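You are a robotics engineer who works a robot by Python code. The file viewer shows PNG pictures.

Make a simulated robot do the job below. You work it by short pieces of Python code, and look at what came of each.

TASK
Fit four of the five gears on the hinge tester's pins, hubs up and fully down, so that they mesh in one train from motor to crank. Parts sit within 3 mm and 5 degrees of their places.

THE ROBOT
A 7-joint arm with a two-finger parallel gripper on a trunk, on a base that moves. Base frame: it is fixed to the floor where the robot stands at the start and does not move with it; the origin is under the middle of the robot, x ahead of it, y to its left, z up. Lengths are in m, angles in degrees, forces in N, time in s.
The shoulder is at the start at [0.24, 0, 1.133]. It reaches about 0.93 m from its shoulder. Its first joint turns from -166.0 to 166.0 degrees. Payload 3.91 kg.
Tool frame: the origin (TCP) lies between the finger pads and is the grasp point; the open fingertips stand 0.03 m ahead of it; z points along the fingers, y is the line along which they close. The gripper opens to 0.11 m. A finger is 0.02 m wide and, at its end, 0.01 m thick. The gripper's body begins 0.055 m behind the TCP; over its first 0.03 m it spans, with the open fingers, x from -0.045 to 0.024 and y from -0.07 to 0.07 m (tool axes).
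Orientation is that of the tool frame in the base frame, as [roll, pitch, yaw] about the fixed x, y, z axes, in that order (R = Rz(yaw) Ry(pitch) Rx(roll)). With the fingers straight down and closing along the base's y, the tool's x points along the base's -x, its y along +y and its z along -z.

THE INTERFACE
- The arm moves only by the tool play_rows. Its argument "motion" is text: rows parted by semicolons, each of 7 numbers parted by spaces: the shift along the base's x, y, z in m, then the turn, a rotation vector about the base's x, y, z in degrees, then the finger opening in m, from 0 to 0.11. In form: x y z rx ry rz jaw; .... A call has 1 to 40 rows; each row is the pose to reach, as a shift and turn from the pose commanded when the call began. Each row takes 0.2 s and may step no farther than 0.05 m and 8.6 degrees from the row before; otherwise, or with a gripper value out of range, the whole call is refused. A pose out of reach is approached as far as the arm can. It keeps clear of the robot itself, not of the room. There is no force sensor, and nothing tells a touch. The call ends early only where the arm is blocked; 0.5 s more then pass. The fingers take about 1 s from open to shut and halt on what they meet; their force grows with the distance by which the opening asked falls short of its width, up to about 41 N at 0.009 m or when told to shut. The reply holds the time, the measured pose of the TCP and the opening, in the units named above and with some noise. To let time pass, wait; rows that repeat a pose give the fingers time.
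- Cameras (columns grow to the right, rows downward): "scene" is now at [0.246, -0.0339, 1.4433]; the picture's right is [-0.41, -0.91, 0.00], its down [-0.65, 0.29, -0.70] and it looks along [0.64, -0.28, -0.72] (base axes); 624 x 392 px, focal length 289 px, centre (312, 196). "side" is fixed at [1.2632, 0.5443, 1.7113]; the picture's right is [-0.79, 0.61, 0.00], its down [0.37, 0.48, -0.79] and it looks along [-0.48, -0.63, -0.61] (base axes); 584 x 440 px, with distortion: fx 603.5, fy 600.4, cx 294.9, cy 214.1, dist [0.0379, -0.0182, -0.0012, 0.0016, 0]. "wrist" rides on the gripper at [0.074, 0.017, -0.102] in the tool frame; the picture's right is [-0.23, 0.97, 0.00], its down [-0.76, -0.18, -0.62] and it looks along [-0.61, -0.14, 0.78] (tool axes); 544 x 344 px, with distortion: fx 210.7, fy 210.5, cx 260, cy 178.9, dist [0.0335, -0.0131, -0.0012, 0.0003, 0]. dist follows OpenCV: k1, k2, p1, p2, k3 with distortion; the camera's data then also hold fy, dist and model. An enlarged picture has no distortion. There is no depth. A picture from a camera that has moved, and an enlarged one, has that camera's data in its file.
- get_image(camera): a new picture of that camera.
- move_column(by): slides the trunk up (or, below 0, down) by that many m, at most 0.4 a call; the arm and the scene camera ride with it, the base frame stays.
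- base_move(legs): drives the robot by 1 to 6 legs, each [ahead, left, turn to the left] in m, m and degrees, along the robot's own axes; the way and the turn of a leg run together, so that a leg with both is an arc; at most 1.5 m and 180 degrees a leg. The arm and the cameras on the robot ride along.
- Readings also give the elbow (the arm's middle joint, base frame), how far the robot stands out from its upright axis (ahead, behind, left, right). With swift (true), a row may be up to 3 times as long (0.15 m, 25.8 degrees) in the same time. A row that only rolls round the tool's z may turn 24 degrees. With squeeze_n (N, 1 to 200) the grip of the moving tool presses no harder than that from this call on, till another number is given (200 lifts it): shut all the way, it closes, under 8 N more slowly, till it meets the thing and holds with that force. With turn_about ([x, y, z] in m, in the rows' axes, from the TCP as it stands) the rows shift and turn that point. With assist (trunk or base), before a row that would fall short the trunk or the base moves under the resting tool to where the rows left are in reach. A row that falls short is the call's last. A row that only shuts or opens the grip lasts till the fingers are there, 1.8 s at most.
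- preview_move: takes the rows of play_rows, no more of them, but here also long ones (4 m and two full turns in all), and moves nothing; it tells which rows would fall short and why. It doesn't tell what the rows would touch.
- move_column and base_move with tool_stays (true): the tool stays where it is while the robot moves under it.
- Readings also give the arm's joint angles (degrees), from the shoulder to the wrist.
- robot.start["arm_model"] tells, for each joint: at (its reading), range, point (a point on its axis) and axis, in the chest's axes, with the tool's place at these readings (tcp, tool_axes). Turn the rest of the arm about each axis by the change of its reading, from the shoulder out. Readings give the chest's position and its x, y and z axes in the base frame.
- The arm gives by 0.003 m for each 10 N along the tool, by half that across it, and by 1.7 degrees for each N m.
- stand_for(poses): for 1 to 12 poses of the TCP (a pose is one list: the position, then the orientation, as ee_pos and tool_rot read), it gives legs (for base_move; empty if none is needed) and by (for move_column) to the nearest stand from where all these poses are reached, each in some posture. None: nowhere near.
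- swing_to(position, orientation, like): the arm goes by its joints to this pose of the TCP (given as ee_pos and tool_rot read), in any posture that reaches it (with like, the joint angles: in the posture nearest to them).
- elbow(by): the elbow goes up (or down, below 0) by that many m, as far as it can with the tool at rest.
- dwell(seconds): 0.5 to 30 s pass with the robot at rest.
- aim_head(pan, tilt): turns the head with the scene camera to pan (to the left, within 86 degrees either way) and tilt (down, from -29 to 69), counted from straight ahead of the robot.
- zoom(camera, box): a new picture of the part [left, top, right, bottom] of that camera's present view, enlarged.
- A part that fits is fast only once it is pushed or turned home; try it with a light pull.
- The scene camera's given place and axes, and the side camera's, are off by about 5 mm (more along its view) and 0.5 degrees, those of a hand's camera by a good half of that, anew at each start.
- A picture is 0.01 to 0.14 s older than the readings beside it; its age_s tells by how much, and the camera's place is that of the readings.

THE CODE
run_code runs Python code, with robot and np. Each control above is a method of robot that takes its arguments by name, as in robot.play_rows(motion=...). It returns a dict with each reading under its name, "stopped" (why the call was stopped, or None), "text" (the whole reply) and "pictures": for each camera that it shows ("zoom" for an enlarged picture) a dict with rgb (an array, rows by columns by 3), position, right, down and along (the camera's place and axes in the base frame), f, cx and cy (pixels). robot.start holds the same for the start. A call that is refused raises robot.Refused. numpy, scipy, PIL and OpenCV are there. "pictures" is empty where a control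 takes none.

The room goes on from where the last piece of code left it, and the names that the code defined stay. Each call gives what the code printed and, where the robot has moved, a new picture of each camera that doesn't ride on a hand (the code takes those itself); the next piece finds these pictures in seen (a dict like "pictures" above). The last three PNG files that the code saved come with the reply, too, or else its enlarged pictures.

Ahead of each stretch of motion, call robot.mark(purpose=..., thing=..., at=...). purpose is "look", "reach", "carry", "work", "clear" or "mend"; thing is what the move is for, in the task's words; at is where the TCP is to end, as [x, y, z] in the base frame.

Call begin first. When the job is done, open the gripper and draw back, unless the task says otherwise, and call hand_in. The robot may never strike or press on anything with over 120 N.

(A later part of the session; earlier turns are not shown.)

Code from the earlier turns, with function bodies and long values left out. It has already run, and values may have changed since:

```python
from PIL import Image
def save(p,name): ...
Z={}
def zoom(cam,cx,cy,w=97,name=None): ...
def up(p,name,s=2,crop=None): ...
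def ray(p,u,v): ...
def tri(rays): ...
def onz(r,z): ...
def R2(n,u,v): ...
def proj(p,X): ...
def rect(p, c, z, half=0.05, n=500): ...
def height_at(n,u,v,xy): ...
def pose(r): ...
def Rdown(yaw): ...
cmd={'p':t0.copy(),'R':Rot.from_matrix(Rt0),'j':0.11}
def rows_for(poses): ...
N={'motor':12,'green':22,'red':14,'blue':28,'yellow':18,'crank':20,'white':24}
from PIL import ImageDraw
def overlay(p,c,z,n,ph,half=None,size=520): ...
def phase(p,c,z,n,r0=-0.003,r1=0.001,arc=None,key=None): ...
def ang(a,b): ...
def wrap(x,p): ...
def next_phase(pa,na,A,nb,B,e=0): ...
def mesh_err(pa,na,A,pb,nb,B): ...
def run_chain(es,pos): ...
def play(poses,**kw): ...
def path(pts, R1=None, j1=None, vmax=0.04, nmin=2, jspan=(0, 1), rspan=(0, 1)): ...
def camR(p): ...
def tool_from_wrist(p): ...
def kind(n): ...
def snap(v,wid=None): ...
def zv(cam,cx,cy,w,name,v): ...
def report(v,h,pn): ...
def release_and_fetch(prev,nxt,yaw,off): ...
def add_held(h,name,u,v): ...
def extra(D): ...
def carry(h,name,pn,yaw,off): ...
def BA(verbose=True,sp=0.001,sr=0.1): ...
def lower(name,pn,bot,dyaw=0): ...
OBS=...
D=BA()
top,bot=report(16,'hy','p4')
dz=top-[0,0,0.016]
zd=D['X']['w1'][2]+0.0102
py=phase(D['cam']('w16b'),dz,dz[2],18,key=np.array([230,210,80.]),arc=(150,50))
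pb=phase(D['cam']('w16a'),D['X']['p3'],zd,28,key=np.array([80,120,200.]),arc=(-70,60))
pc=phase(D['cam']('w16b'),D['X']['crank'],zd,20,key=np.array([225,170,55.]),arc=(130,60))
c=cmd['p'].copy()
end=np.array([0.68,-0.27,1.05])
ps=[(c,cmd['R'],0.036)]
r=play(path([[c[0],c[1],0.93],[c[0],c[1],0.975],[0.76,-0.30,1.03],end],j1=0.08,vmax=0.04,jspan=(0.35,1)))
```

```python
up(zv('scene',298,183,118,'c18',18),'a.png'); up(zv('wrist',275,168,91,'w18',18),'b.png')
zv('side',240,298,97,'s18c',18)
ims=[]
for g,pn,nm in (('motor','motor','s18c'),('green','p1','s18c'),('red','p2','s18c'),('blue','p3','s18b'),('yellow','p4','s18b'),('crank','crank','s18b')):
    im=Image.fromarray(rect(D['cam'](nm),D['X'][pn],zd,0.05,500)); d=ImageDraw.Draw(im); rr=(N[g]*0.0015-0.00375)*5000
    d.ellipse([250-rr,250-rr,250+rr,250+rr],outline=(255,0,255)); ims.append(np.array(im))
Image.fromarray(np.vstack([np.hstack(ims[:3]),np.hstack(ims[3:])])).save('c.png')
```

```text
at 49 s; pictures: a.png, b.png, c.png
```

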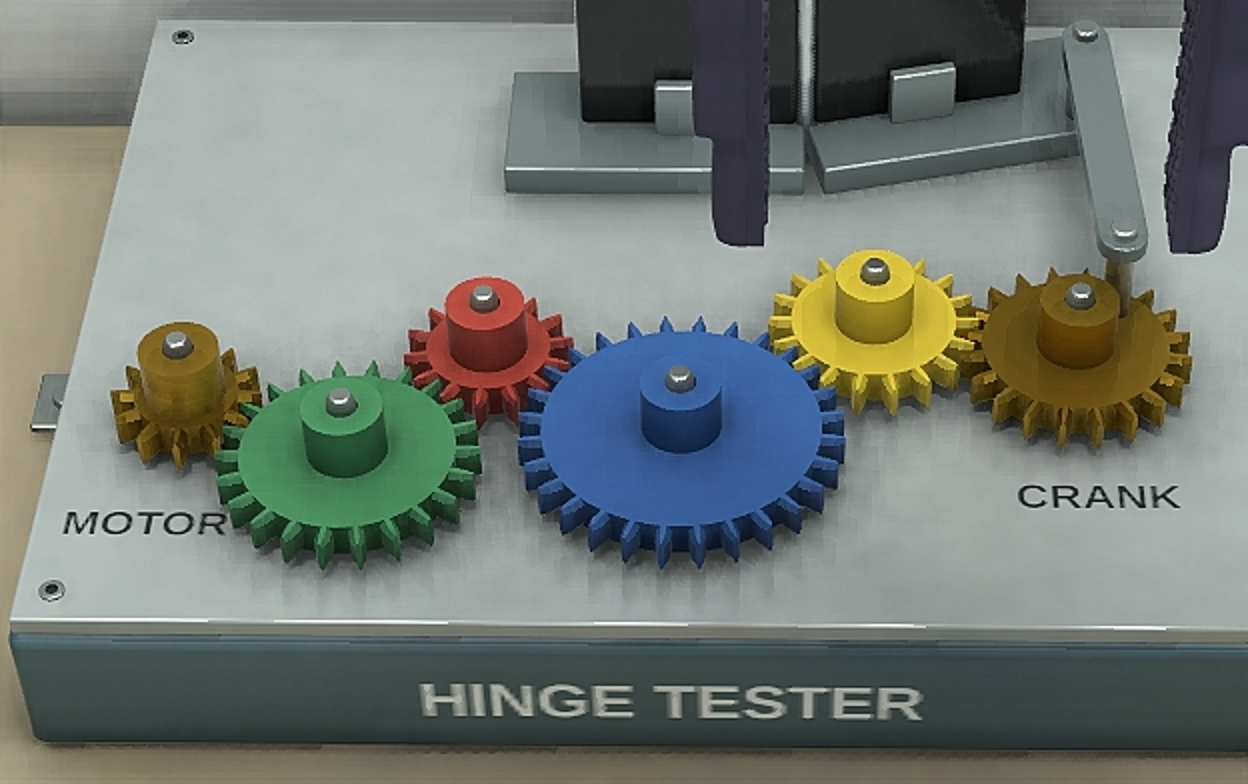

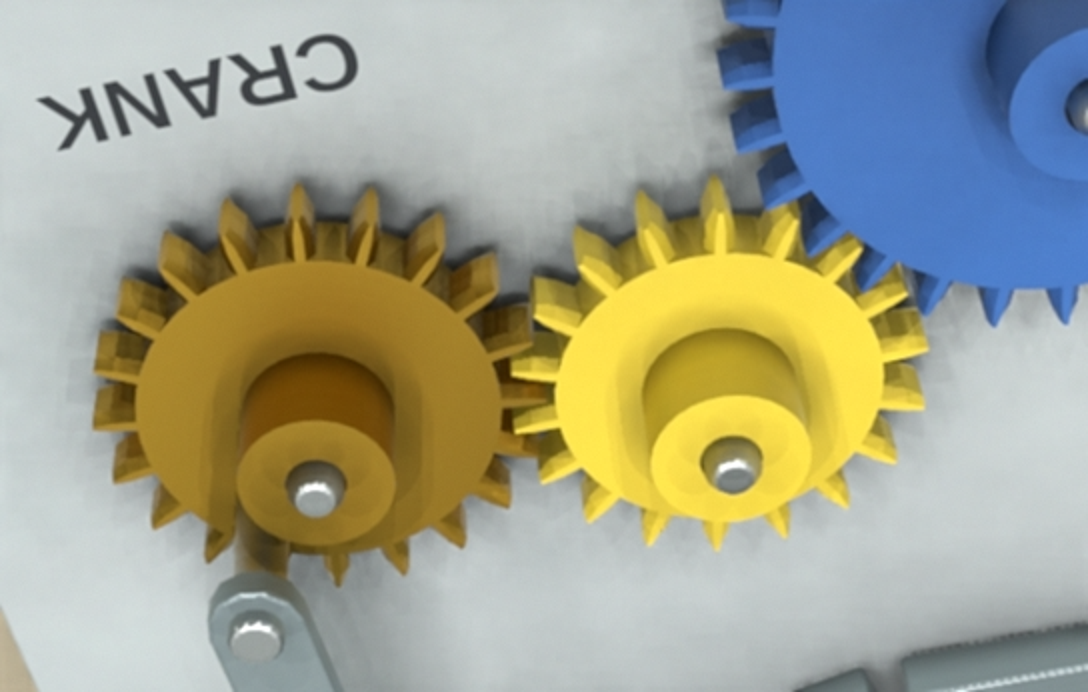

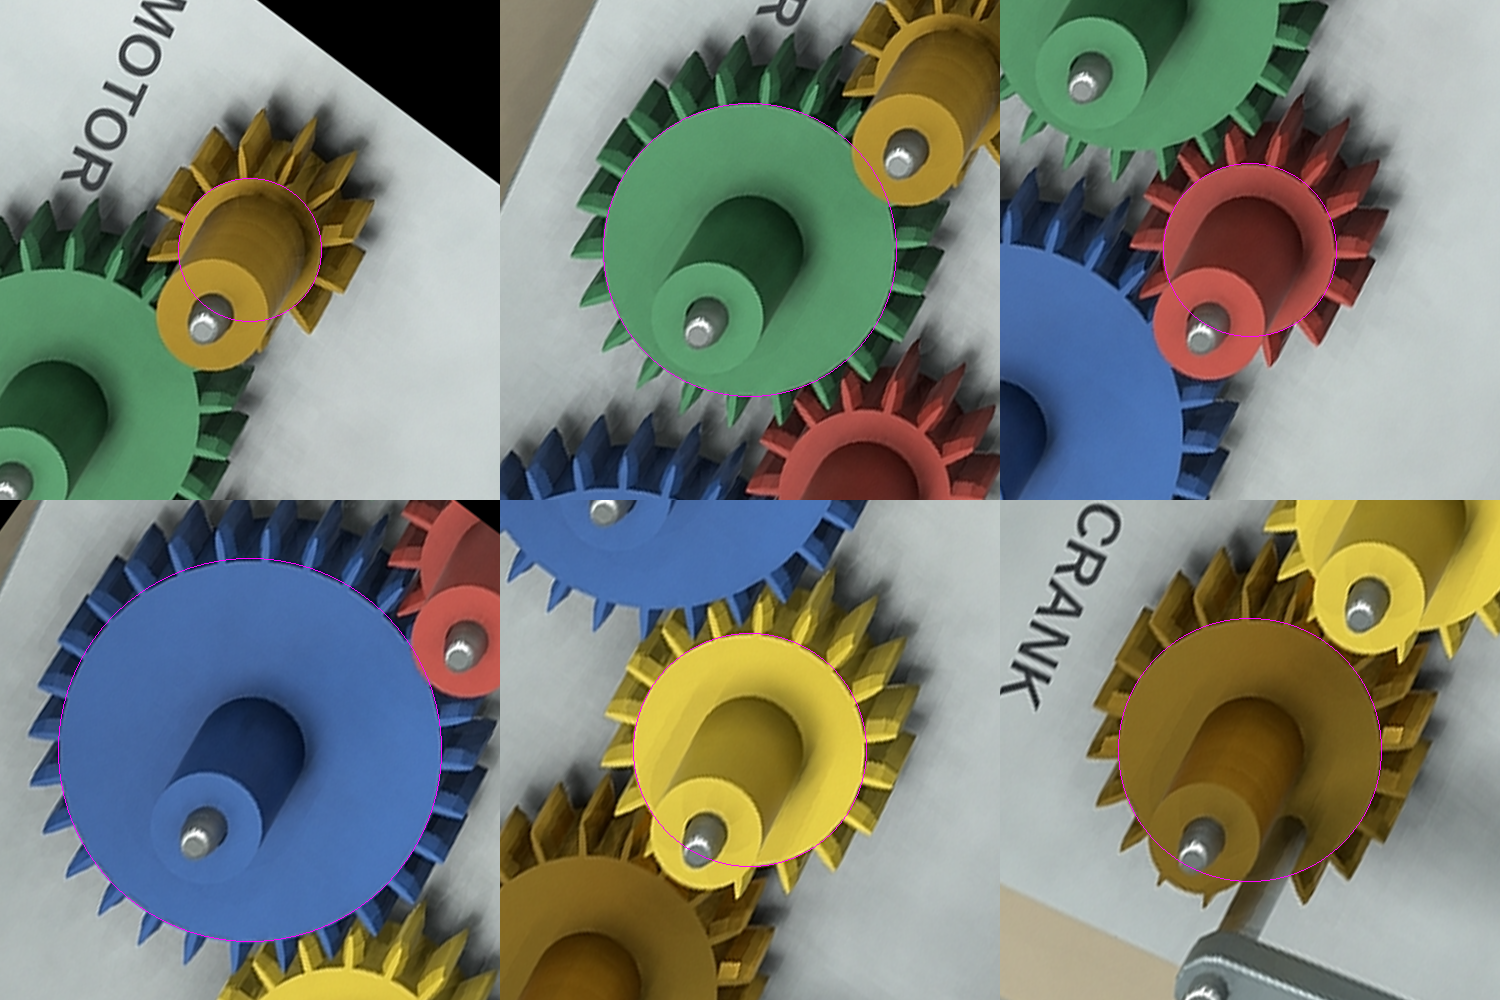

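Request:
hand_in()

```text
Handed in.
```

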